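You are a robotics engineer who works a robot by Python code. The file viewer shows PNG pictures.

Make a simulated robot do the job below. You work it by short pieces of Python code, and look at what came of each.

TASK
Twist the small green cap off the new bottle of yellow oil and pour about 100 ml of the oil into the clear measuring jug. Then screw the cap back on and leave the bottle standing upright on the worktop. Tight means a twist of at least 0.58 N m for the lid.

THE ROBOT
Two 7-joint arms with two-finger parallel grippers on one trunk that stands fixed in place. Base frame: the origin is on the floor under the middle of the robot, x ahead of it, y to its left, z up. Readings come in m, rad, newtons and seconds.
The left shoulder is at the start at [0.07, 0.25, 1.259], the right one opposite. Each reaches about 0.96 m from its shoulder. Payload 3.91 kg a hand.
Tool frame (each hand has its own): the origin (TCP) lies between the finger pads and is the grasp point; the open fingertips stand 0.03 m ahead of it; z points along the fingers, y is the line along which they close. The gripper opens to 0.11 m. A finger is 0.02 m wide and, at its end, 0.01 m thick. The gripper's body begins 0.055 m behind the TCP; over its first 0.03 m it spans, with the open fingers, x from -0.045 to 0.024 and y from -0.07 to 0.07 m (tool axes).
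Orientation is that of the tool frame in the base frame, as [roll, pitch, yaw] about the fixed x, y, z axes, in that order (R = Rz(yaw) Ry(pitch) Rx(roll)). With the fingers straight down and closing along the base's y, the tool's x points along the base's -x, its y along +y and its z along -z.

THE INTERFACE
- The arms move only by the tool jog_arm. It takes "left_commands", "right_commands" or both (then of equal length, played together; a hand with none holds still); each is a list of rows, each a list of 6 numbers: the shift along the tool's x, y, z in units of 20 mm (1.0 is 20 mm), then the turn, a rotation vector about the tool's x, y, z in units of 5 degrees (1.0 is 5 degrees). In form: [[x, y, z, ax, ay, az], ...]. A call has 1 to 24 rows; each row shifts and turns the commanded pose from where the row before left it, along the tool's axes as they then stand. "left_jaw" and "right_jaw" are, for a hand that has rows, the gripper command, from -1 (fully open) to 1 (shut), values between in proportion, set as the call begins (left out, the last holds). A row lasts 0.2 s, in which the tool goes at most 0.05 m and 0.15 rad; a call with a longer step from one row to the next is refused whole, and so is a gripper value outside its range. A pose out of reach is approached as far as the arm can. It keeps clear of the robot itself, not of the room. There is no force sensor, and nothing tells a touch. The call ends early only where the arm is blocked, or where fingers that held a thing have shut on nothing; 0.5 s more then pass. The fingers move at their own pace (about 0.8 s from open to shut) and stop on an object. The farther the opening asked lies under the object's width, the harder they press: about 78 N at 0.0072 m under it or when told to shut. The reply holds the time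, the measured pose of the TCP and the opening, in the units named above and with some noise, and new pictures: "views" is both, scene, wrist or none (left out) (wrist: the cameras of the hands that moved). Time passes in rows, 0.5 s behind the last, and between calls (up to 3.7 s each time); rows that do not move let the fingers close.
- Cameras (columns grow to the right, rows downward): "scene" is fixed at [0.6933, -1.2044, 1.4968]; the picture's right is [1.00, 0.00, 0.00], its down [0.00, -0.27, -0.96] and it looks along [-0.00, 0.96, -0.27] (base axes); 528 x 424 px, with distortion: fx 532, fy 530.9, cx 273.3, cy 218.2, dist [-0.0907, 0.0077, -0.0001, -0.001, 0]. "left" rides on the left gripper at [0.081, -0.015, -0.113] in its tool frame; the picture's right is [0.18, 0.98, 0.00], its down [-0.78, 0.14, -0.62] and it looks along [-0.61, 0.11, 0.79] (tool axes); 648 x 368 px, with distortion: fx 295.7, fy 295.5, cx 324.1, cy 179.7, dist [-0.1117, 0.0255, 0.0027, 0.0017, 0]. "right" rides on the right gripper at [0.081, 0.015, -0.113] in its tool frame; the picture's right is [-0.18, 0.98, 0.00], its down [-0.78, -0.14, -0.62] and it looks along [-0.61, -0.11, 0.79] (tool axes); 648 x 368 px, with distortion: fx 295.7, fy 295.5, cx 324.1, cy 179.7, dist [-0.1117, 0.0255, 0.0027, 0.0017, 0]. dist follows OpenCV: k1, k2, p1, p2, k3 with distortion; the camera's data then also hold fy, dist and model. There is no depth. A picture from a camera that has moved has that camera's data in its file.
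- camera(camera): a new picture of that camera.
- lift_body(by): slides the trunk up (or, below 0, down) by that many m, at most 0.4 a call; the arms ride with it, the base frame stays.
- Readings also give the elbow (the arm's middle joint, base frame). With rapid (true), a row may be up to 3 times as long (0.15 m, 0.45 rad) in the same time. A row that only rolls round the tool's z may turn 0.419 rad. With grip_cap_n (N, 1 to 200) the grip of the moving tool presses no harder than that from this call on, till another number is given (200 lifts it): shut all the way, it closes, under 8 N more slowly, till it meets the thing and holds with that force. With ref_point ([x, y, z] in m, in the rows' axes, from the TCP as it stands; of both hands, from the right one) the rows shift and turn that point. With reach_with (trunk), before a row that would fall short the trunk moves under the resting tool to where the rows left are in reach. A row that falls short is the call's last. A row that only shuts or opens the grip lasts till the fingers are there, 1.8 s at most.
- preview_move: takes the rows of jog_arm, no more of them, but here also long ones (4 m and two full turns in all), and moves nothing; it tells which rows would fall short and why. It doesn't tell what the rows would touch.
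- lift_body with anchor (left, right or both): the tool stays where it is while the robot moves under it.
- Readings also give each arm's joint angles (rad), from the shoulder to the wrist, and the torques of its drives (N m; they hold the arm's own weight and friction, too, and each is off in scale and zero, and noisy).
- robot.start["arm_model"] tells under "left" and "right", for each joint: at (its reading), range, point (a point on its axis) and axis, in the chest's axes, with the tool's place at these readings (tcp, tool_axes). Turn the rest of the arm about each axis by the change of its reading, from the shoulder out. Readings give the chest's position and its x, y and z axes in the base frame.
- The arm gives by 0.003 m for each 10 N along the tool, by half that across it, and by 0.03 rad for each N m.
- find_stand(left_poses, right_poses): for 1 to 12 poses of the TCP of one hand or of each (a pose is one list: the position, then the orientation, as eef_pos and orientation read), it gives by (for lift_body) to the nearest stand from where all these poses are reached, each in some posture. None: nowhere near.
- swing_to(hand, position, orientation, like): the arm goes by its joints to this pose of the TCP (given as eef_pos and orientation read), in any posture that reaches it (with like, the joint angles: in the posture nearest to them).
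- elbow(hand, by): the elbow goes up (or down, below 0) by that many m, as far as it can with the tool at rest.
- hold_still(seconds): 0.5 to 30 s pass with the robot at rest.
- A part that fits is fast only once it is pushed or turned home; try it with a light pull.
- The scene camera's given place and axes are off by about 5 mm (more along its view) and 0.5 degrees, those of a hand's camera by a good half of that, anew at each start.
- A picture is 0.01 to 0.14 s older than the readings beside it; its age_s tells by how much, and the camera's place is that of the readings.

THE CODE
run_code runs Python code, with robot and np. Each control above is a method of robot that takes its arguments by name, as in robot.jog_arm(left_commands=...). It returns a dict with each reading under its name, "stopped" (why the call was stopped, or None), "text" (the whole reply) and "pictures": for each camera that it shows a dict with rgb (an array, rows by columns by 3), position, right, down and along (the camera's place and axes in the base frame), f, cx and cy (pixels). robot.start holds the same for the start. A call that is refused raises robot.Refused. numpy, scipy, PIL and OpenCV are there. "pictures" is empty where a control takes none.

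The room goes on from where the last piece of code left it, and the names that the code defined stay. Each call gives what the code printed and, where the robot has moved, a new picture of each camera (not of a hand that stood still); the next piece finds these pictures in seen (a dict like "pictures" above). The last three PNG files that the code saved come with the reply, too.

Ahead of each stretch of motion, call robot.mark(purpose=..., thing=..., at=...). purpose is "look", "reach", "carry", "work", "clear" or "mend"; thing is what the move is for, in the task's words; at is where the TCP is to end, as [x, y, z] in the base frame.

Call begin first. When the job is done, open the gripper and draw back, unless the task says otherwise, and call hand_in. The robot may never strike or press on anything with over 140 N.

Request:
begin()

```text
The code runs in /workdir/runs/start0.
time_s: 0.0
left_eef_pos: [0.4807, 0.1415, 1.3599]
left_orientation: [3.141, -0.002, -3.141]
left_gripper_width: 0.1098
left_joint angles: [1.934, 0.602, -1.227, 1.798, -1.119, 2.009, -1.791]
left_joint torques: [19.85, -2.22, 7.18, -2.97, -0.04, -0.01, 0.0]
left_elbow: [0.3883, 0.4639, 1.3842]
right_eef_pos: [0.5113, -0.3016, 1.2745]
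right_orientation: [-3.141, -0.002, -3.141]
right_gripper_width: 0.1101
right_joint angles: [1.724, 0.967, -1.197, 1.887, -1.314, 2.011, -2.149]
right_joint torques: [19.87, -1.84, 8.37, -2.45, -0.04, 0.12, 0.01]
right_elbow: [0.3098, -0.5679, 1.302]
trunk travel left (down, up): [-0.694, 0.246]
chest position: [0.0045, -0.0006, 1.2585]
chest axes: [[1.0, -0.0004, -0.0037], [0.0004, 1.0, 0.0006], [0.0037, -0.0006, 1.0]]
at 0 s; pictures: scene, right, left
```

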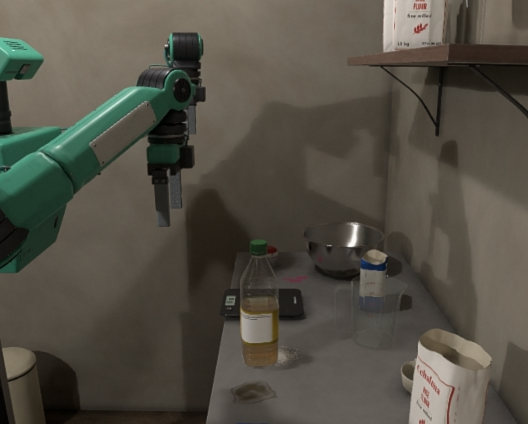

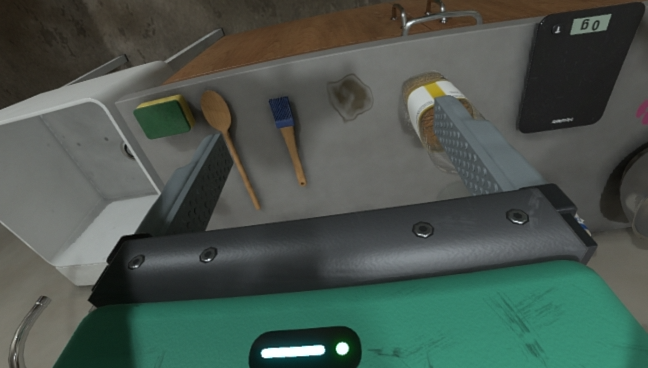

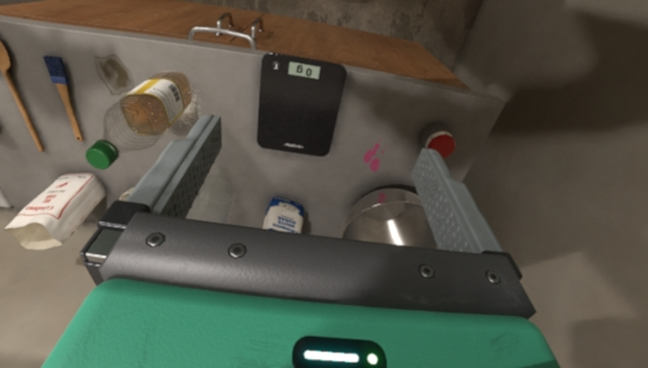

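```python
import cv2, json
from PIL import Image
st=robot.start
print(st.keys())
for k,p in st['pictures'].items():
    print(k,{a:(b if a!='rgb' else b.shape) for a,b in p.items()})
print(st['arm_model'])
def save(p,name,box=None,s=3):
    im=p['rgb'] if isinstance(p,dict) else p
    im=np.asarray(im).astype(np.uint8)
    if box: im=im[box[1]:box[3],box[0]:box[2]]
    im=cv2.resize(im,None,fx=s,fy=s,interpolation=cv2.INTER_CUBIC)
    Image.fromarray(im).save(name)
P=st['pictures']
save(P['scene'],'a.png',(200,200,460,424),5)
save(P['left'],'b.png',(0,0,400,280),3)
save(P['right'],'c.png',(300,0,648,240),4)
```

```text
dict_keys(['stopped', 'text', 'time_s', 'left_eef_pos', 'left_orientation', 'left_gripper_width', 'left_joint angles', 'left_joint torques', 'left_elbow', 'right_eef_pos', 'right_orientation', 'right_gripper_width', 'right_joint angles', 'right_joint torques', 'right_elbow', 'trunk travel left (down, up)', 'chest position', 'chest axes', 'pictures', 'arm_model'])
scene {'position': array([ 0.6933, -1.2044,  1.4968]), 'right': array([1.    , 0.0029, 0.    ]), 'down': array([ 8.000e-04, -2.687e-01, -9.632e-01]), 'along': array([-0.0028,  0.9632, -0.2687]), 'f': 532.0, 'cx': 273.3, 'cy': 218.2, 'fy': 530.9, 'dist': array([-0.0907,  0.0077, -0.0001, -0.001 ,  0.    ]), 'model': 'radial', 'age_s': 0.029, 'rgb': (424, 528, 3)}
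right {'position': array([ 0.4307, -0.2871,  1.3877]), 'right': array([1.799e-01, 9.837e-01, 8.000e-04]), 'down': array([ 0.7758, -0.1424,  0.6147]), 'along': array([ 0.6048, -0.11  , -0.7887]), 'f': 295.7, 'cx': 324.1, 'cy': 179.7, 'fy': 295.5, 'dist': array([-0.1117,  0.0255,  0.0027,  0.0017,  0.    ]), 'model': 'radial', 'age_s': 0.023, 'rgb': (368, 648, 3)}
left {'position': array([0.3994, 0.1262, 1.4714]), 'right': array([-1.786e-01,  9.839e-01,  4.000e-04]), 'down': array([0.7766, 0.1407, 0.6142]), 'along': array([ 0.6042,  0.1101, -0.7892]), 'f': 295.7, 'cx': 324.1, 'cy': 179.7, 'fy': 295.5, 'dist': array([-0.1117,  0.0255,  0.0027,  0.0017,  0.    ]), 'model': 'radial', 'age_s': 0.03, 'rgb': (368, 648, 3)}
{'left': {'at': [1.9333, 0.60266, -1.22697, 1.79786, -1.11823, 2.00975, -1.79071], 'range': [[-1.15192, 2.96706], [-0.40143, 2.56563], [-2.56563, 2.56563], [0.03491, 2.51327], [-2.86234, 2.86234], [-2.00713, 2.00713], [-3.00197, 3.00197]], 'point': [[0.0653, 0.1751, 0.0005], [0.0653, 0.2507, 0.0004], [0.1576, 0.3188, 0.0358], [0.3805, 0.462, 0.1284], [0.4203, 0.365, 0.187], [0.4693, 0.1429, 0.2944], [0.4696, 0.1428, 0.2394]], 'axis': [[0.0, -1.0, 0.0006], [-0.358, 0.0005, 0.9337], [-0.7692, -0.5671, -0.2946], [0.5155, -0.2781, -0.8105], [-0.1948, 0.883, -0.4269], [0.9759, 0.2183, 0.0062], [-0.0065, 0.0008, 1.0]], 'slides': [False, False, False, False, False, False, False], 'tcp': [0.4705, 0.1427, 0.1044], 'tool_axes': [[-1.0, -0.0001, -0.0065], [-0.0001, 1.0, -0.0008], [0.0065, -0.0008, -1.0]]}, 'right': {'at': [1.72508, 0.96744, -1.19782, 1.886, -1.31493, 2.01097, -2.14867], 'range': [[-1.15192, 2.96706], [-0.40143, 2.56563], [-2.56563, 2.56563], [0.03491, 2.51327], [-2.86234, 2.86234], [-2.00713, 2.00713], [-3.00197, 3.00197]], 'point': [[0.0653, -0.1737, 0.0007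], [0.0653, -0.2493, 0.0007], [0.1325, -0.3481, 0.0115], [0.3034, -0.568, 0.0463], [0.3766, -0.4907, 0.1017], [0.5003, -0.3, 0.2096], [0.5007, -0.3, 0.1546]], 'axis': [[0.0, -1.0, 0.0006], [0.1574, -0.0006, -0.9875], [0.5604, -0.8234, 0.0898], [-0.4429, -0.2063, 0.8725], [0.4916, 0.758, 0.4287], [-0.8374, 0.5465, -0.0059], [0.0066, -0.0007, -1.0]], 'slides': [False, False, False, False, False, False, False], 'tcp': [0.5016, -0.3001, 0.0196], 'tool_axes': [[-1.0, 0.0004, -0.0066], [0.0004, 1.0, -0.0007], [0.0066, -0.0007, -1.0]]}}
at 0 s; pictures: a.png, b.png, c.png
```

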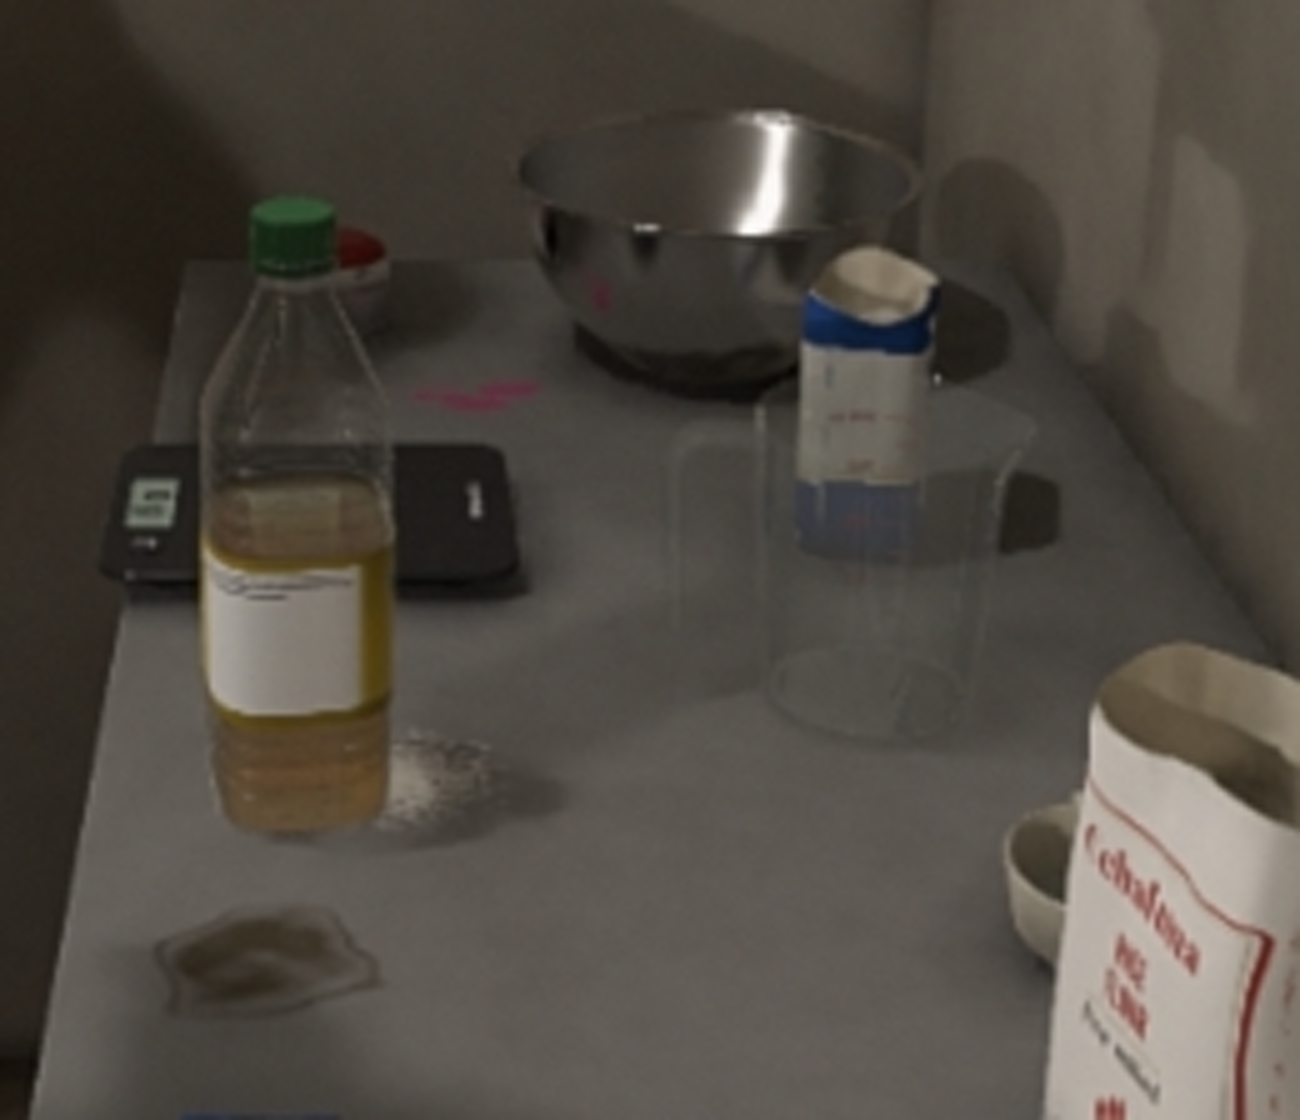

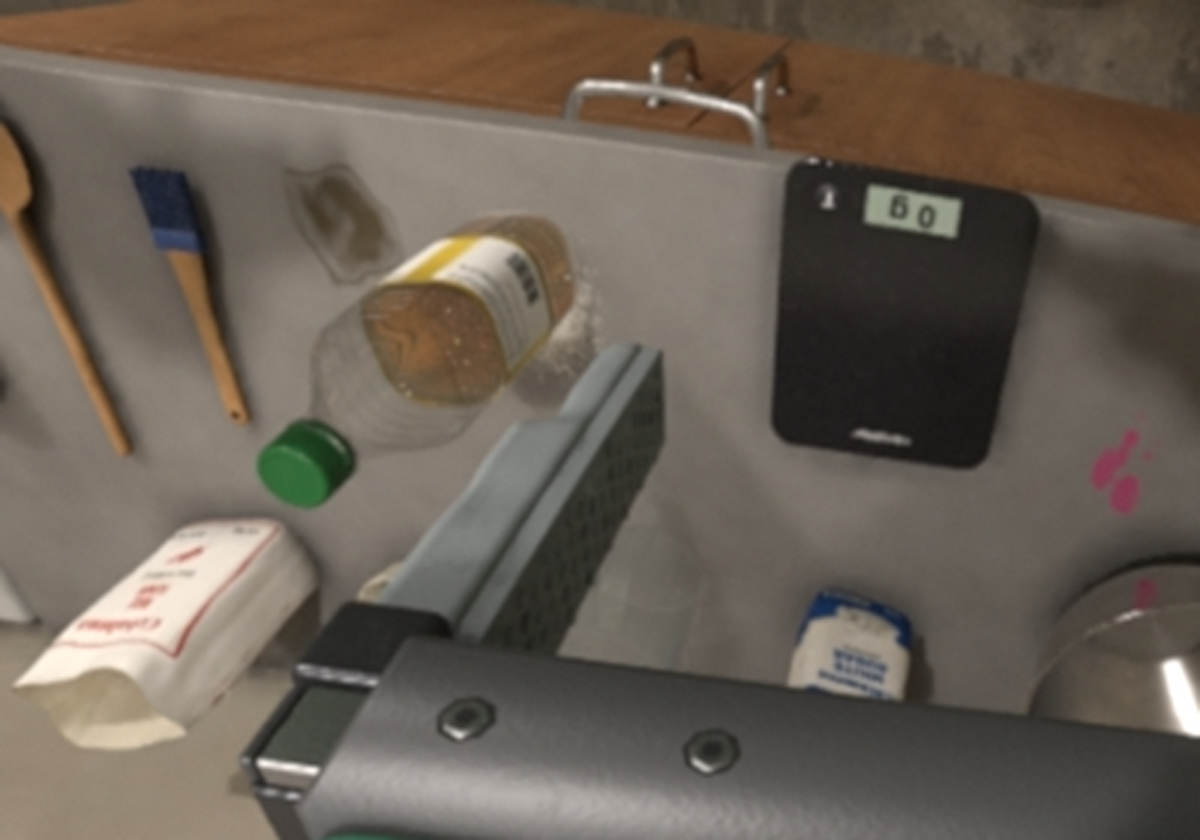

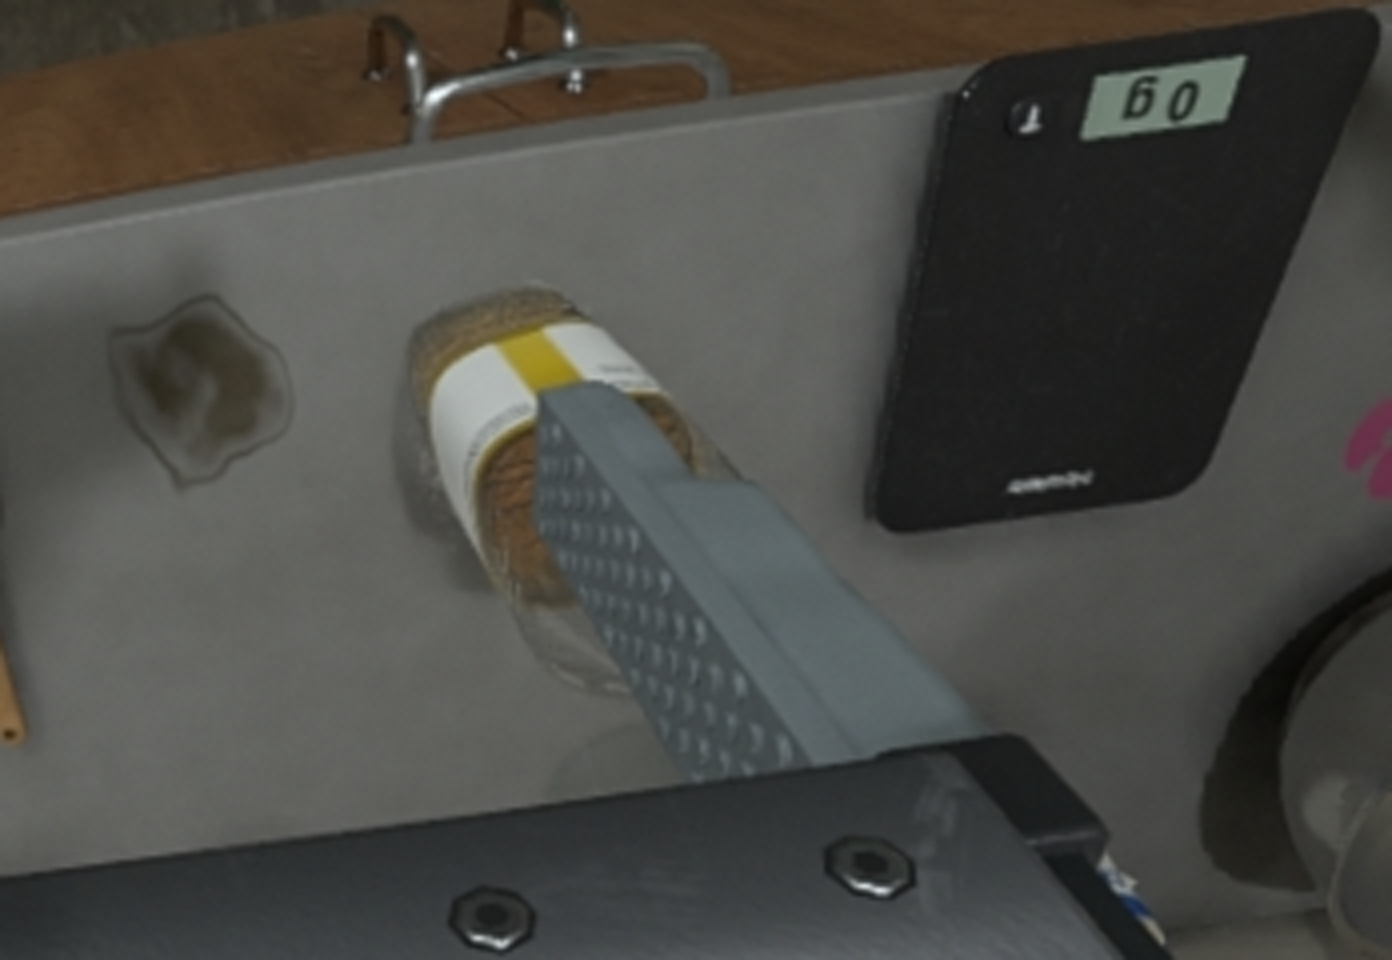

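```python
from scipy.spatial.transform import Rotation as Rot
def Kof(p): return np.array([[p['f'],0,p['cx']],[0,p['fy'],p['cy']],[0,0,1.]])
def Rc(p): return np.array([p['right'],p['down'],p['along']]).T
def ray(p,u,v):
    x=cv2.undistortPointsIter(np.array([[[u,v]]],float),Kof(p),np.array(p['dist'],float),None,None,(cv2.TERM_CRITERIA_COUNT|cv2.TERM_CRITERIA_EPS,100,1e-9))[0,0]
    d=Rc(p)@np.array([x[0],x[1],1.]); return np.array(p['position'],float),d/np.linalg.norm(d)
def proj(p,X):
    X=np.atleast_2d(np.array(X,float)); c=(X-np.array(p['position']))@Rc(p)
    return cv2.projectPoints(c,np.zeros(3),np.zeros(3),Kof(p),np.array(p['dist'],float))[0][:,0]
def tri(obs):
    A=np.zeros((3,3));b=np.zeros(3)
    for p,u,v in obs:
        o,d=ray(p,u,v);M=np.eye(3)-np.outer(d,d);A+=M;b+=M@o
    X=np.linalg.solve(A,b)
    return X,[np.round(proj(p,X)[0]-[u,v],1) for p,u,v in obs]
def onz(p,u,v,z):
    o,d=ray(p,u,v);return o+d*(z-o[2])/d[2]
def ony(p,u,v,y):
    o,d=ray(p,u,v);return o+d*(y-o[1])/d[1]
np.set_printoptions(precision=4,suppress=True)
S,L,Rr=P['scene'],P['left'],P['right']
def a_(x,y): return (S,200+(x+.5)/5-.5,200+(y+.5)/5-.5)
def b_(x,y): return (L,(x+.5)/3-.5,(y+.5)/3-.5)
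def c_(x,y): return (Rr,300+(x+.5)/4-.5,(y+.5)/4-.5)
print('cap top',tri([a_(293,210),b_(297,470)]))
print('scale button',tri([a_(146,543),b_(827,197),c_(1030,118)]))
print('scale logo',tri([a_(475,500),b_(882,438),c_(1050,483)]))
print('stain',tri([a_(283,905),b_(396,244),c_(292,390)]))
print('stain tip',tri([a_(380,985),b_(338,280),c_(184,488)]))
print('stain tip',tri([b_(289,174),c_(113,332)]))
print('brush hole',tri([b_(237,413),c_(10,735)]))
print('pink',tri([a_(478,403),b_(1106,466)]))
```

```text
cap top (array([ 0.6591, -0.1434,  1.1501]), [array([ 0.2, -0.2]), array([-0. , -0.4])])
scale button (array([0.5744, 0.0649, 0.8999]), [array([ 0.3, -0.5]), array([ 0.7, -2.9]), array([-1.1,  3. ])])
scale logo (array([0.748 , 0.1216, 0.8992]), [array([ 0.3, -0.6]), array([ 0.6, -2.2]), array([-0.7,  2. ])])
stain (array([ 0.6564, -0.2387,  0.8776]), [array([ 0.6, -0.7]), array([ 0.6, -3.4]), array([-0.4,  3.1])])
stain tip (array([ 0.6959, -0.2929,  0.8745]), [array([ 0.3, -0.2]), array([ 0.2, -1.6]), array([0.1, 1.5])])
stain tip (array([ 0.6178, -0.3129,  0.873 ]), [array([-0.1, -3.2]), array([0.7, 3.5])])
brush hole (array([ 0.8262, -0.4083,  0.8781]), [array([ 0.2, -1.1]), array([0.1, 1.2])])
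pink (array([0.7565, 0.2979, 0.8829]), [array([ 0.4, -0.3]), array([ 0. , -0.6])])
at 0 s; pictures: none, as the robot has not moved
```

```python
def avg(cam,n=8):
    ims=[]
    for i in range(n):
        r=robot.camera(camera=cam);p=r['pictures'][cam];ims.append(p['rgb'].astype(float))
    q=dict(p);q['rgb']=np.mean(ims,0);q['t']=r.get('time_s');return q
S0=avg('scene',12);L0=avg('left',6);R0=avg('right',6)
print(S0['t'],L0['position'],R0['position'],L0['along'],R0['along'])
def save(p,name,box=None,s=3,lo=0,hi=255,grid=0,pts=None):
    im=p['rgb'] if isinstance(p,dict) else p
    im=np.asarray(im).astype(np.float32)
    if box is None: box=(0,0,im.shape[1],im.shape[0])
    im=im[box[1]:box[3],box[0]:box[2]]
    im=cv2.resize(im,None,fx=s,fy=s,interpolation=cv2.INTER_CUBIC)
    im=np.ascontiguousarray(np.clip((im-lo)*255/(hi-lo),0,255).astype(np.uint8))
    if grid:
        for u in range(-(-box[0]//grid)*grid,box[2],grid):
            x=int((u-box[0]+.5)*s);cv2.line(im,(x,0),(x,8),(255,255,0),1);cv2.putText(im,str(u),(x-12,20),0,.4,(255,255,0),1)
        for v in range(-(-box[1]//grid)*grid,box[3],grid):
            y=int((v-box[1]+.5)*s);cv2.line(im,(0,y),(8,y),(255,255,0),1);cv2.putText(im,str(v),(10,y+4),0,.4,(255,255,0),1)
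    if pts is not None:
        for u,v in pts:
            if abs(u)<5000 and abs(v)<5000: cv2.circle(im,(int((u-box[0]+.5)*s),int((v-box[1]+.5)*s)),1,(0,255,255),-1)
    Image.fromarray(im).save(name)
save(S0,'a.png',(322,262,422,360),11,50,150,10)
save(S0,'b.png',(220,230,310,376),8,0,200,10)
save(L0,'c.png',(75,55,215,180),8,0,255,10)
```

```text
None [0.3994 0.1262 1.4714] [ 0.4307 -0.2871  1.3877] [ 0.6042  0.1101 -0.7892] [ 0.6048 -0.11   -0.7887]
at 0 s; pictures: a.png, b.png, c.png
```

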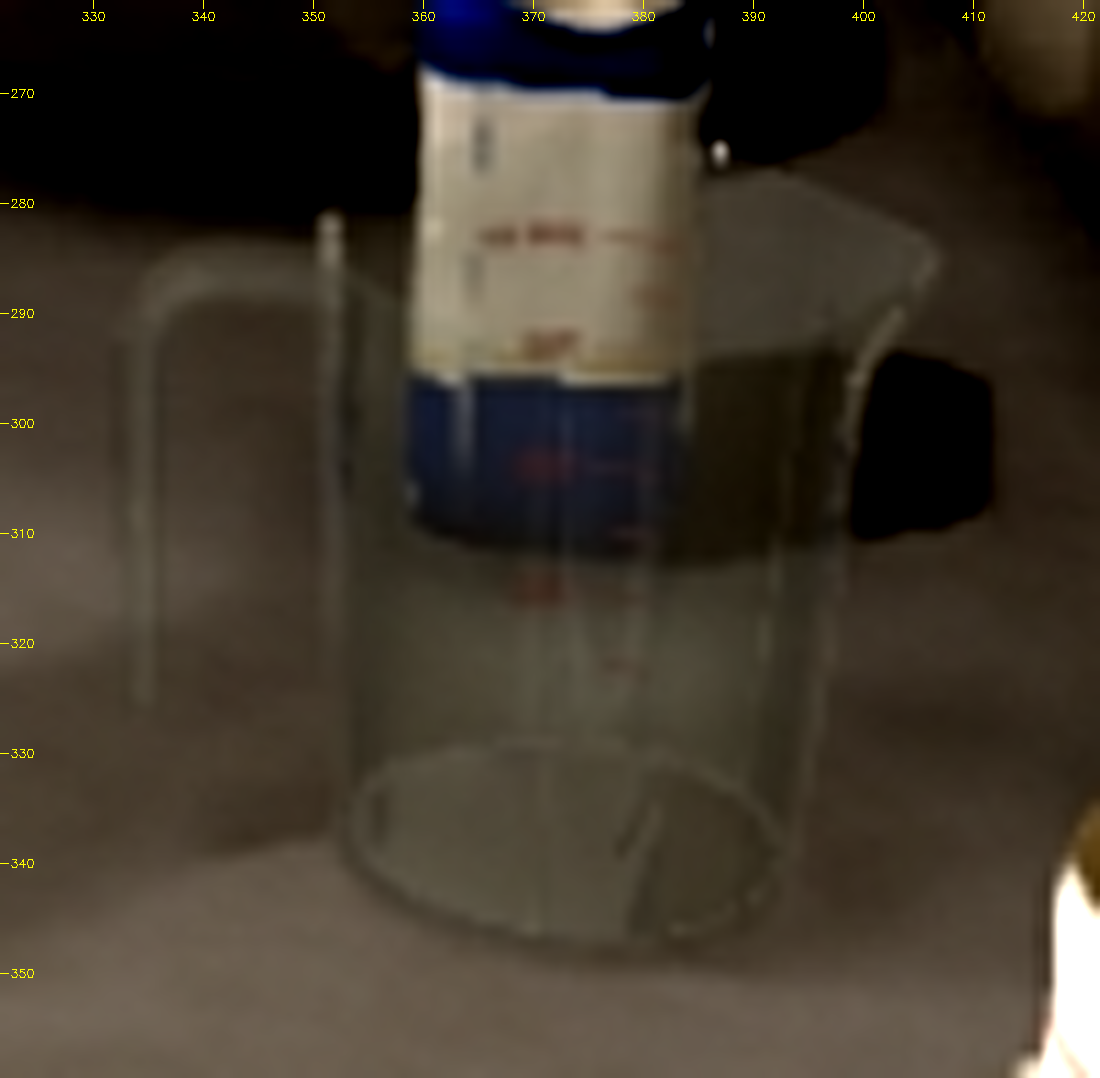

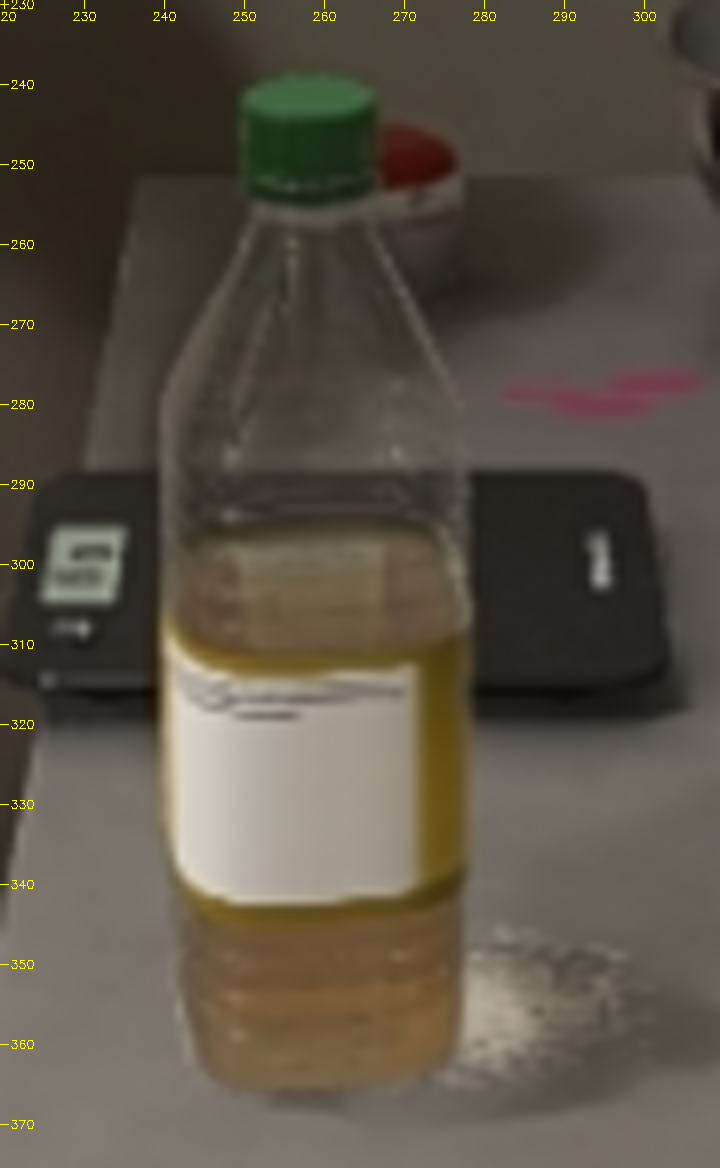

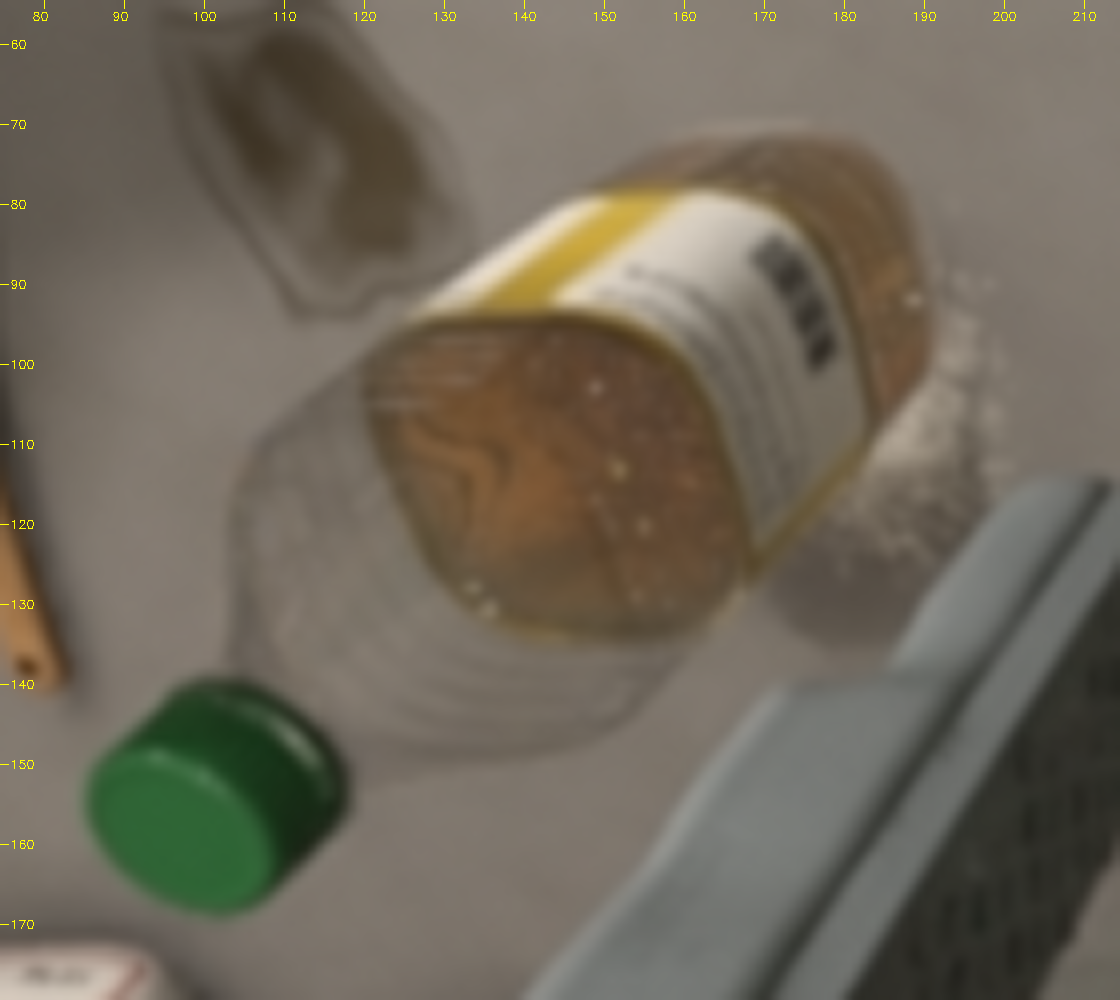

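```python
ZT=0.876
for nm,(u,v) in dict(captop=(258,241.5),capbot=(258,250),ringbot=(258,252.5),shoulder=(258,281),oil=(259,302.5),base=(260,358)).items():
    print(nm,ony(S0,u,v,-0.1434))
for nm,(u,v) in dict(labtop=(259,311),labbot=(259,345),base=(260,366.5)).items():
    print(nm,ony(S0,u,v,-0.1434-0.04))
print('w',ony(S0,239.5,303,-.1434),ony(S0,278.3,303,-.1434),'cap',ony(S0,249.5,243,-.1434),ony(S0,266.8,243,-.1434))
out=[(410,325),(470,318),(540,314),(600,320),(660,340),(705,385),(730,450),(752,530),(750,580),(715,622),(650,640),(560,642),(490,625),(440,575),(400,505),(370,430),(360,380),(380,345)]
pts=np.array([onz(L0,75+(x+.5)/8-.5,55+(y+.5)/8-.5,1.01) for x,y in out]);print(pts[:,:2])
from scipy.optimize import least_squares
def sup(q):
    c,s=np.cos(q[2]),np.sin(q[2]);d=pts[:,:2]-q[:2];x=d@[c,s];y=d@[-s,c]
    return ((abs(x/q[3])**q[5]+abs(y/q[4])**q[5])**(1/q[5])-1)*.04
f=least_squares(sup,[.659,-.143,0,.04,.04,3]);print(f.x,np.degrees(f.x[2]),f.fun.std())
# jug
for uv in [(353.5,337),(393,339),(372,328.7),(375,347.3),(373.3,338),(375,349)]: print(uv,onz(S0,*uv,ZT+.003))
J=onz(S0,373.3,338,ZT+.003)
for uv in [(351,283),(407,285),(400,298),(334,290),(334.5,325),(352,335),(394.5,338)]: print(uv,ony(S0,*uv,J[1]))
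for uv in [(379,283.3),(379,293),(378,304),(378,316),(378,322)]: print('mark',uv,ony(S0,*uv,J[1]+.052))
print('sugar',onz(S0,359,310,ZT),onz(S0,384,312,ZT),'flour top',tri([a_(1100,690),b_(185,730)]))
print('shelf',ony(S0,350,60,-0.2),ony(S0,350,60,0.2),ony(S0,350,60,0.5))
save(S0,'a.png',None,2.5,0,200,50)
save(L0,'b.png',(100,150,330,260),6,40,180,10)
save(R0,'c.png',(380,50,520,220),7,20,200,10)
```

```text
captop [ 0.6581 -0.1434  1.15  ]
capbot [ 0.658  -0.1434  1.1311]
ringbot [ 0.6579 -0.1434  1.1255]
shoulder [ 0.6574 -0.1434  1.0607]
oil [ 0.6592 -0.1434  1.0103]
base [ 0.6604 -0.1434  0.8735]
labtop [ 0.6603 -0.1834  1.0091]
labbot [ 0.6597 -0.1834  0.9287]
base [ 0.6615 -0.1834  0.8759]
w [ 0.6168 -0.1434  1.009 ] [ 0.7011 -0.1434  1.0092] cap [ 0.6403 -0.1434  1.1466] [ 0.6766 -0.1434  1.1467]
[[ 0.6324 -0.1748]
 [ 0.6289 -0.1608]
 [ 0.6259 -0.1449]
 [ 0.6254 -0.1317]
 [ 0.6282 -0.119 ]
 [ 0.6373 -0.1104]
 [ 0.652  -0.1067]
 [ 0.6712 -0.1041]
 [ 0.6841 -0.1062]
 [ 0.6965 -0.1159]
 [ 0.7038 -0.1322]
 [ 0.7077 -0.1543]
 [ 0.7057 -0.1706]
 [ 0.694  -0.1802]
 [ 0.677  -0.1862]
 [ 0.659  -0.1893]
 [ 0.6471 -0.189 ]
 [ 0.6381 -0.1826]]
[ 0.6659 -0.1465  0.1887  0.0394  0.0413  3.2134] 10.809569943208007 0.0006837570186602477
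(353.5, 337) [ 0.8831 -0.0558  0.879 ]
(393, 339) [ 0.9766 -0.0672  0.879 ]
(372, 328.7) [ 0.9353 -0.0135  0.879 ]
(375, 347.3) [ 0.9262 -0.1063  0.879 ]
(373.3, 338) [ 0.9301 -0.0614  0.879 ]
(375, 349) [ 0.9248 -0.1142  0.879 ]
(351, 283) [ 0.87   -0.0614  1.0219]
(407, 285) [ 1.0014 -0.0614  1.0164]
(400, 298) [ 0.9872 -0.0614  0.9835]
(334, 290) [ 0.8311 -0.0614  1.0044]
(334.5, 325) [ 0.8354 -0.0614  0.9142]
(352, 335) [ 0.8784 -0.0614  0.8874]
(394.5, 338) [ 0.9815 -0.0614  0.8786]
mark (379, 283.3) [ 0.9464 -0.0094  0.9993]
mark (379, 293) [ 0.9479 -0.0094  0.9737]
mark (378, 304) [ 0.9472 -0.0094  0.9443]
mark (378, 316) [ 0.9491 -0.0094  0.9118]
mark (378, 322) [ 0.9501 -0.0094  0.8953]
sugar [0.9201 0.1007 0.876 ] [0.9853 0.0876 0.876 ] flour top (array([ 0.9616, -0.371 ,  1.0653]), [array([ 8.6, -9.8]), array([  0.5, -10.3])])
shelf [ 0.8306 -0.2     1.5173] [0.8852 0.2    1.5254] [0.9262 0.5    1.5315]
at 0 s; pictures: a.png, b.png, c.png
```

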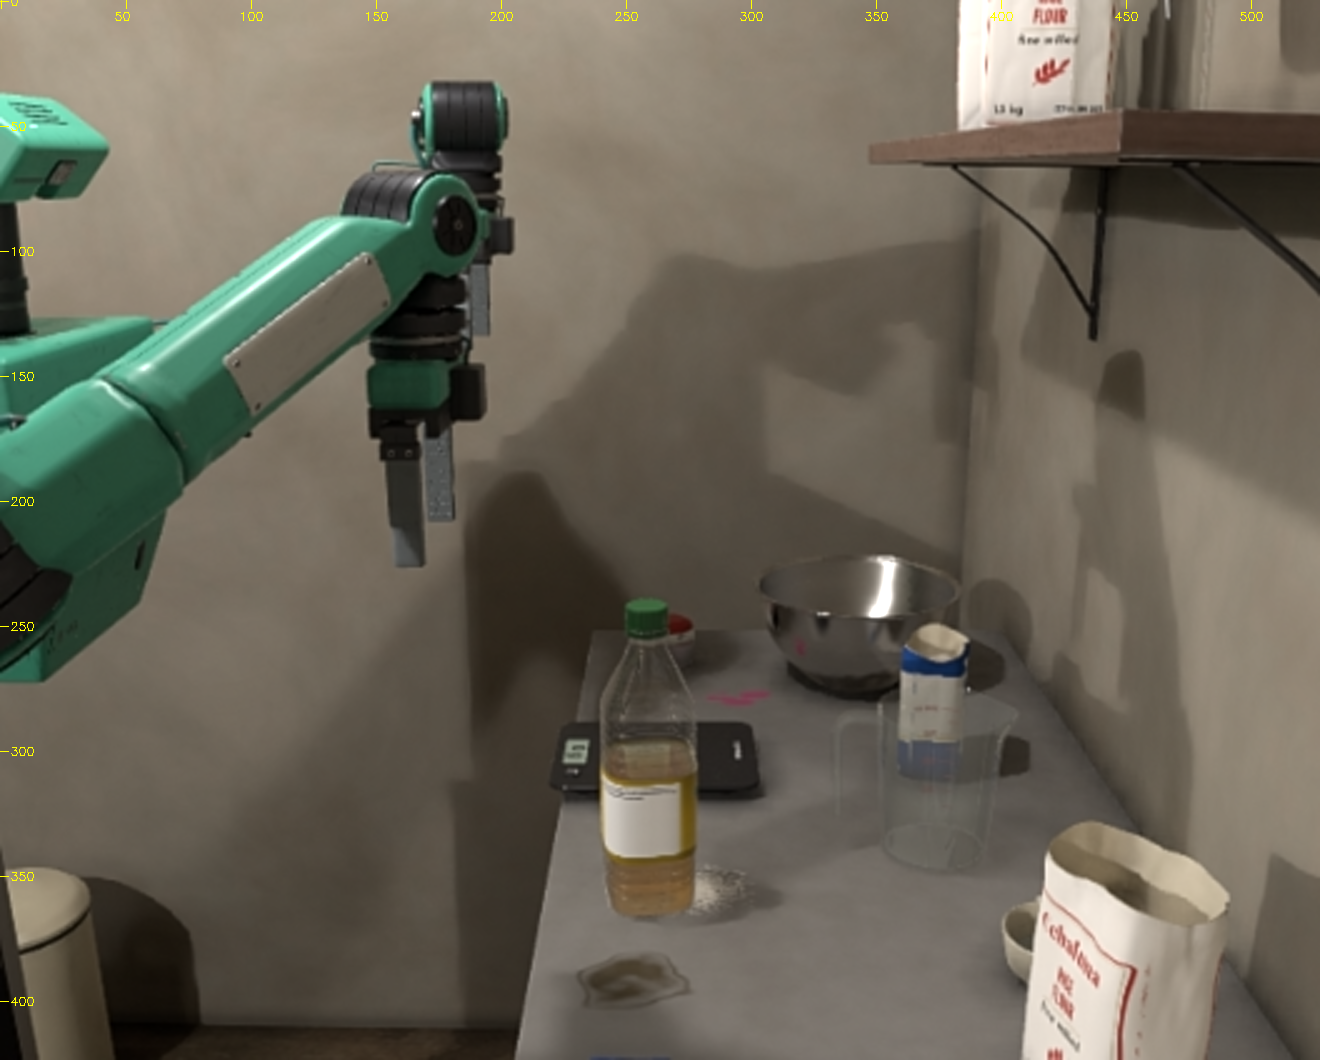

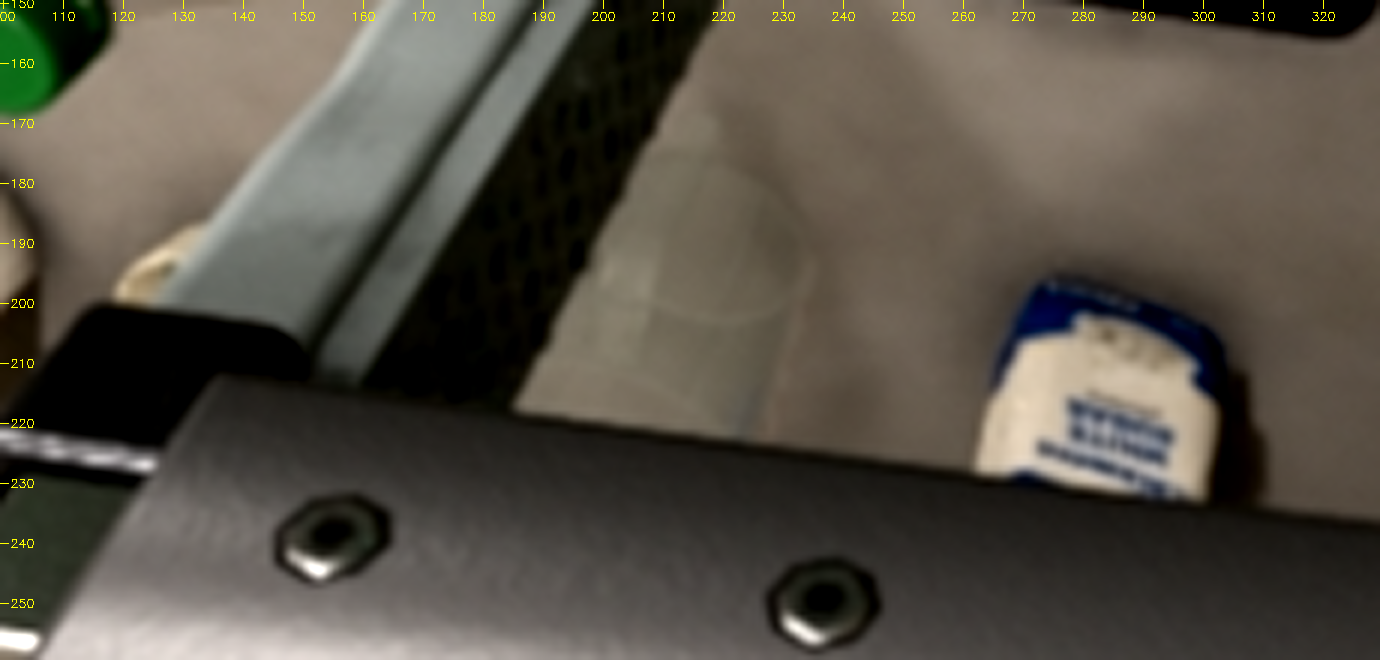

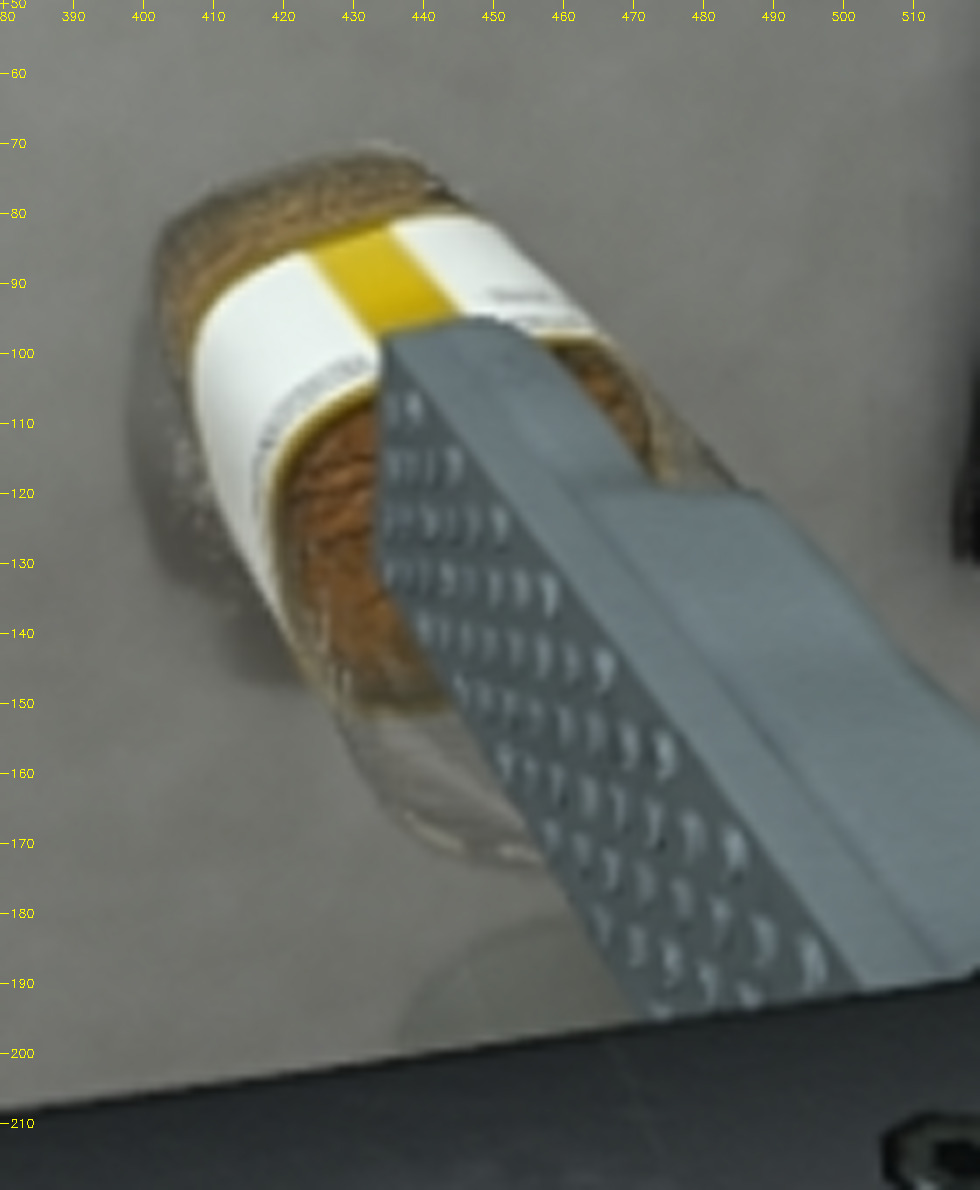

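```python
from scipy.spatial.transform import Slerp
AM=st['arm_model']
last=st
def pose(r,h): return np.array(r[h+'_eef_pos'],float),Rot.from_euler('xyz',r[h+'_orientation']).as_matrix()
def fk(h,q,r=None):
    r=r or last;m=AM[h];R=np.eye(3);t=np.zeros(3);pts=[]
    for i in range(7):
        p=np.array(m['point'][i]);a=np.array(m['axis'][i]);a=a/np.linalg.norm(a);pts.append(R@p+t)
        Ri=Rot.from_rotvec(a*(q[i]-m['at'][i])).as_matrix();t=t+R@(p-Ri@p);R=R@Ri
    C=np.array(r['chest axes']).T;c=np.array(r['chest position'])
    return C@(R@np.array(m['tcp'])+t)+c, C@R@np.array(m['tool_axes']).T, np.array(pts)@C.T+c
def ik(h,p,R,q0):
    lo,hi=np.array(AM[h]['range']).T;q0=np.clip(q0,lo+1e-4,hi-1e-4)
    def f(q):
        a,B,_=fk(h,q);return np.r_[a-p,.3*Rot.from_matrix(B.T@R).as_rotvec(),.002*(q-q0)]
    s=least_squares(f,q0,bounds=(lo,hi));return s.x,np.linalg.norm(s.fun[:6])
def rows(p0,R0,path):
    out=[]
    for p,R in path:
        out.append([float(x) for x in np.r_[R0.T@(p-p0)/.02,np.degrees(Rot.from_matrix(R0.T@R).as_rotvec())/5]]);p0,R0=p,R
    return out
def Rz(a): return Rot.from_euler('z',a,degrees=True).as_matrix()
def Rside(yaw):
    z=Rz(yaw)@[1,0,0];x=np.array([0,0,1.]);return np.array([x,np.cross(z,x),z]).T
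RD=np.diag([-1.,1,-1])
def sl(Ra,Rb,s): return Ra@Rot.from_rotvec(s*Rot.from_matrix(Ra.T@Rb).as_rotvec()).as_matrix()
def ease(n,k=.2):
    t=(np.arange(n)+.5)/n;v=np.minimum(1,np.minimum(t,1-t)/k);return np.cumsum(v)/v.sum()
def bez(c,s):
    c=[np.array(x,float) for x in c]
    while len(c)>1:c=[a+(b-a)*s for a,b in zip(c,c[1:])]
    return c[0]
def sim(h,path,q=None,every=3):
    q=np.array(last[h+'_joint angles']) if q is None else q
    for i,(p,R) in enumerate(path):
        q,e=ik(h,p,R,q)
        if i%every==0 or i==len(path)-1: print(i,p.round(3),q.round(2),'elb',fk(h,q)[2][3].round(2),round(e,4))
    return q
B=np.array([.659,-.1434]);YAW=-80
RL=Rside(YAW);GL=np.r_[B,.982]
pl,Rl=pose(st,'left');pr,Rr_=pose(st,'right')
preL=GL-.11*RL[:,2]+[0,0,.01]
print(np.degrees(Rot.from_matrix(Rl.T@RL).magnitude()))
pathL=[(bez([pl,[.6,.08,1.2],preL],s),sl(Rl,RL,s)) for s in ease(22)]
q=sim('left',pathL)
q=sim('left',[(GL,RL)],q)
q=sim('left',[(GL+s*np.array([.09,.05,.06]),RL@Rz(-85*s)) for s in np.linspace(0,1,7)],q)
print((RL@Rz(-85))[:,0])
print(robot.preview_move(left_commands=rows(pl,Rl,pathL))['text'])
print('right')
q=sim('right',[(bez([pr,np.r_[B,1.163]],s),RD) for s in ease(6)])
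```

```text
125.8735069091644
0 [0.482 0.141 1.358] [ 1.92  0.6  -1.23  1.78 -1.12  2.   -1.8 ] elb [0.39 0.46 1.38] 0.0
3 [0.504 0.128 1.326] [ 1.84  0.61 -1.24  1.73 -1.09  1.89 -1.72] elb [0.39 0.46 1.35] 0.0
6 [0.54  0.104 1.269] [ 1.67  0.63 -1.24  1.67 -1.04  1.67 -1.6 ] elb [0.4  0.47 1.3 ] 0.0
9 [0.571 0.076 1.209] [ 1.49  0.65 -1.23  1.62 -0.99  1.42 -1.51] elb [0.4  0.48 1.24] 0.0
12 [0.597 0.046 1.146] [ 1.3   0.64 -1.21  1.59 -0.93  1.15 -1.46] elb [0.39 0.47 1.18] 0.0
15 [0.619 0.012 1.08 ] [ 1.08  0.59 -1.16  1.54 -0.86  0.88 -1.46] elb [0.38 0.46 1.1 ] 0.0
18 [ 0.635 -0.022  1.016] [ 0.86  0.49 -1.08  1.47 -0.76  0.67 -1.52] elb [0.35 0.42 1.03] 0.0
21 [ 0.64  -0.035  0.992] [ 0.77  0.44 -1.03  1.43 -0.72  0.61 -1.56] elb [0.34 0.4  1.  ] 0.0
0 [ 0.659 -0.143  0.982] [ 0.83  0.19 -1.08  1.22 -0.76  0.55 -1.59] elb [0.37 0.31 1.  ] 0.0
0 [ 0.659 -0.143  0.982] [ 0.83  0.19 -1.08  1.22 -0.76  0.55 -1.59] elb [0.37 0.31 1.  ] 0.0
3 [ 0.704 -0.118  1.012] [ 0.98  0.23 -1.19  1.12 -0.52  0.6  -0.94] elb [0.4  0.32 1.05] 0.0
6 [ 0.749 -0.093  1.042] [ 1.13  0.23 -1.31  0.97 -0.29  0.69 -0.28] elb [0.43 0.32 1.1 ] 0.0
[0.9811 0.173  0.0872]
every row is in reach
right
0 [ 0.524 -0.288  1.265] [ 1.71  0.92 -1.22  1.85 -1.35  1.99 -2.15] elb [ 0.32 -0.56  1.3 ] 0.0
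3 [ 0.616 -0.19   1.196] [ 1.62  0.64 -1.32  1.61 -1.52  1.85 -2.16] elb [ 0.4  -0.47  1.28] 0.0
5 [ 0.659 -0.143  1.163] [ 1.59  0.5  -1.36  1.44 -1.58  1.79 -2.2 ] elb [ 0.43 -0.42  1.27] 0.0
at 0 s; pictures: scene
```

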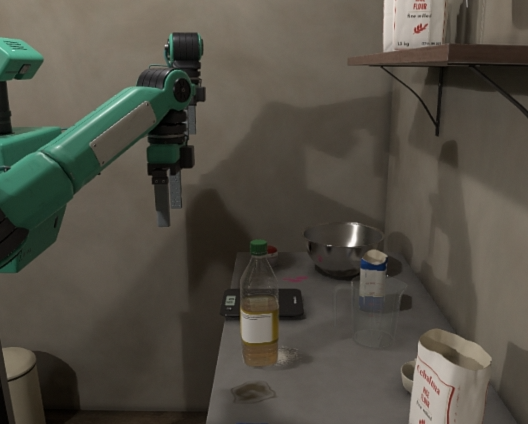

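```python
CMD={'left':pose(st,'left'),'right':pose(st,'right')}
LOG=[]
def show(r,hs=('left','right')):
    print('t',r.get('time_s'),'stopped',r['stopped'])
    for h in hs:
        p,R=pose(r,h);pc,Rm=CMD[h]
        print(h,p,'dp mm',((p-pc)*1000).round(1),'drot deg',np.degrees(Rot.from_matrix(R@Rm.T).as_rotvec()).round(2),'w',r[h+'_gripper_width'],'\n   q',r[h+'_joint angles'],'tq',r[h+'_joint torques'])
def move(left=None,right=None,quiet=False,**kw):
    global last
    if left is not None: kw['left_commands']=rows(*CMD['left'],left)
    if right is not None: kw['right_commands']=rows(*CMD['right'],right)
    r=robot.jog_arm(**kw);last=r;LOG.append(r)
    if left is not None: CMD['left']=left[-1]
    if right is not None: CMD['right']=right[-1]
    if r['stopped']: print(r['text'])
    if not quiet: show(r)
    return r
GL=np.r_[B,.99];preL=GL-.11*RL[:,2]+[0,0,.012]
pathL=[(bez([pl,[.6,.10,1.1],preL],s),sl(Rl,RL,s)) for s in ease(24,.2)]
pathR=[(bez([pr,np.r_[B,1.23]],s),Rz(-160*s)@sl(Rr_,RD,s)) for s in ease(24,.2)]
pv=robot.preview_move(left_commands=rows(pl,Rl,pathL),right_commands=rows(pr,Rr_,pathR))['text'];print(pv)
if 'every row is in reach' in pv:
    robot.mark(purpose='reach',thing='bottle of yellow oil and its green cap',at=[float(x) for x in GL])
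    r=move(pathL,pathR)
```

```text
every row is in reach
t 6.2 stopped None
left [ 0.6377 -0.0345  1.0035] dp mm [-2.2  0.6  1.5] drot deg [-0.07 -0.15 -0.13] w 0.1098 
   q [0.867, 0.492, -1.175, 1.471, -0.525, 0.531, -1.669] tq [21.64, 1.64, 7.95, 5.34, 0.45, 0.06, -0.04]
right [ 0.6573 -0.1427  1.2319] dp mm [-1.7  0.7  1.9] drot deg [ 0.12  0.1  -0.06] w 0.1101 
   q [1.976, 0.483, -1.775, 1.403, -1.22, 1.62, 0.543] tq [27.03, -0.62, 9.16, -3.63, -0.08, 0.11, 0.03]
at 6 s; pictures: scene, right, left
```

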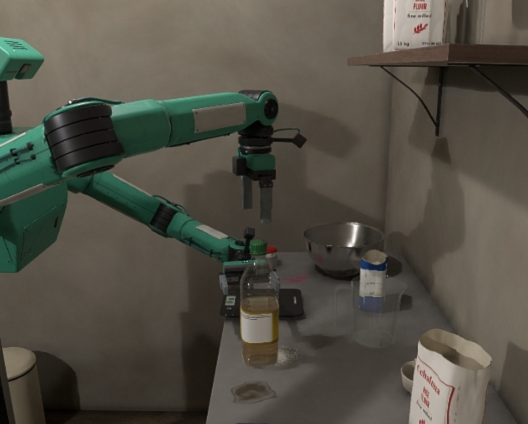

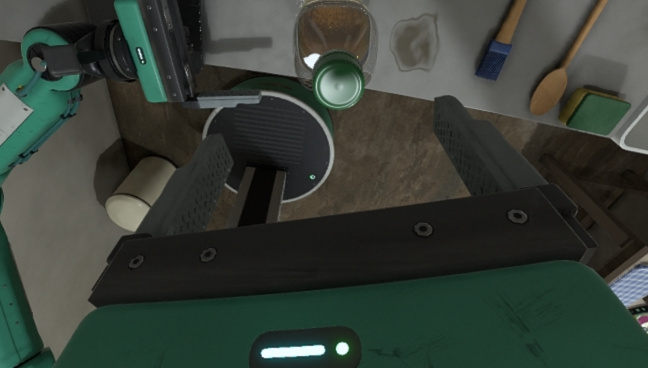

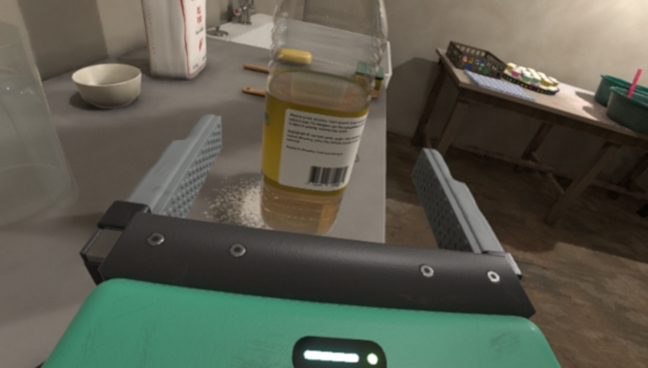

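```python
L1=avg('left',6);R1=avg('right',6)
def circ(c,r,z,n=48): 
    t=np.linspace(0,2*np.pi,n,endpoint=False);return np.c_[c[0]+r*np.cos(t),c[1]+r*np.sin(t),np.full(n,z)]
def sq(c,a,yaw,z,e=3.2,n=80):
    t=np.linspace(0,2*np.pi,n,endpoint=False);r=a/(abs(np.cos(t))**e+abs(np.sin(t))**e)**(1/e);t=t+np.radians(yaw)
    return np.c_[c[0]+r*np.cos(t),c[1]+r*np.sin(t),np.full(n,z)]
save(R1,'a.png',(280,0,400,120),9,0,220,10,np.r_[proj(R1,circ(B,.0175,1.15)),proj(R1,sq(B,.04,10,1.009))])
save(L1,'b.png',(230,0,410,245),5,0,220,10,np.r_[proj(L1,sq(B,.04,10,1.009)),proj(L1,sq(B,.04,10,.929))])
save(L1,'c.png',(0,0,130,245),5,50,170,10,np.r_[proj(L1,circ(J,.048,.879)),proj(L1,circ(J,.058,1.02))])
```

```text
at 6 s; pictures: a.png, b.png, c.png
```

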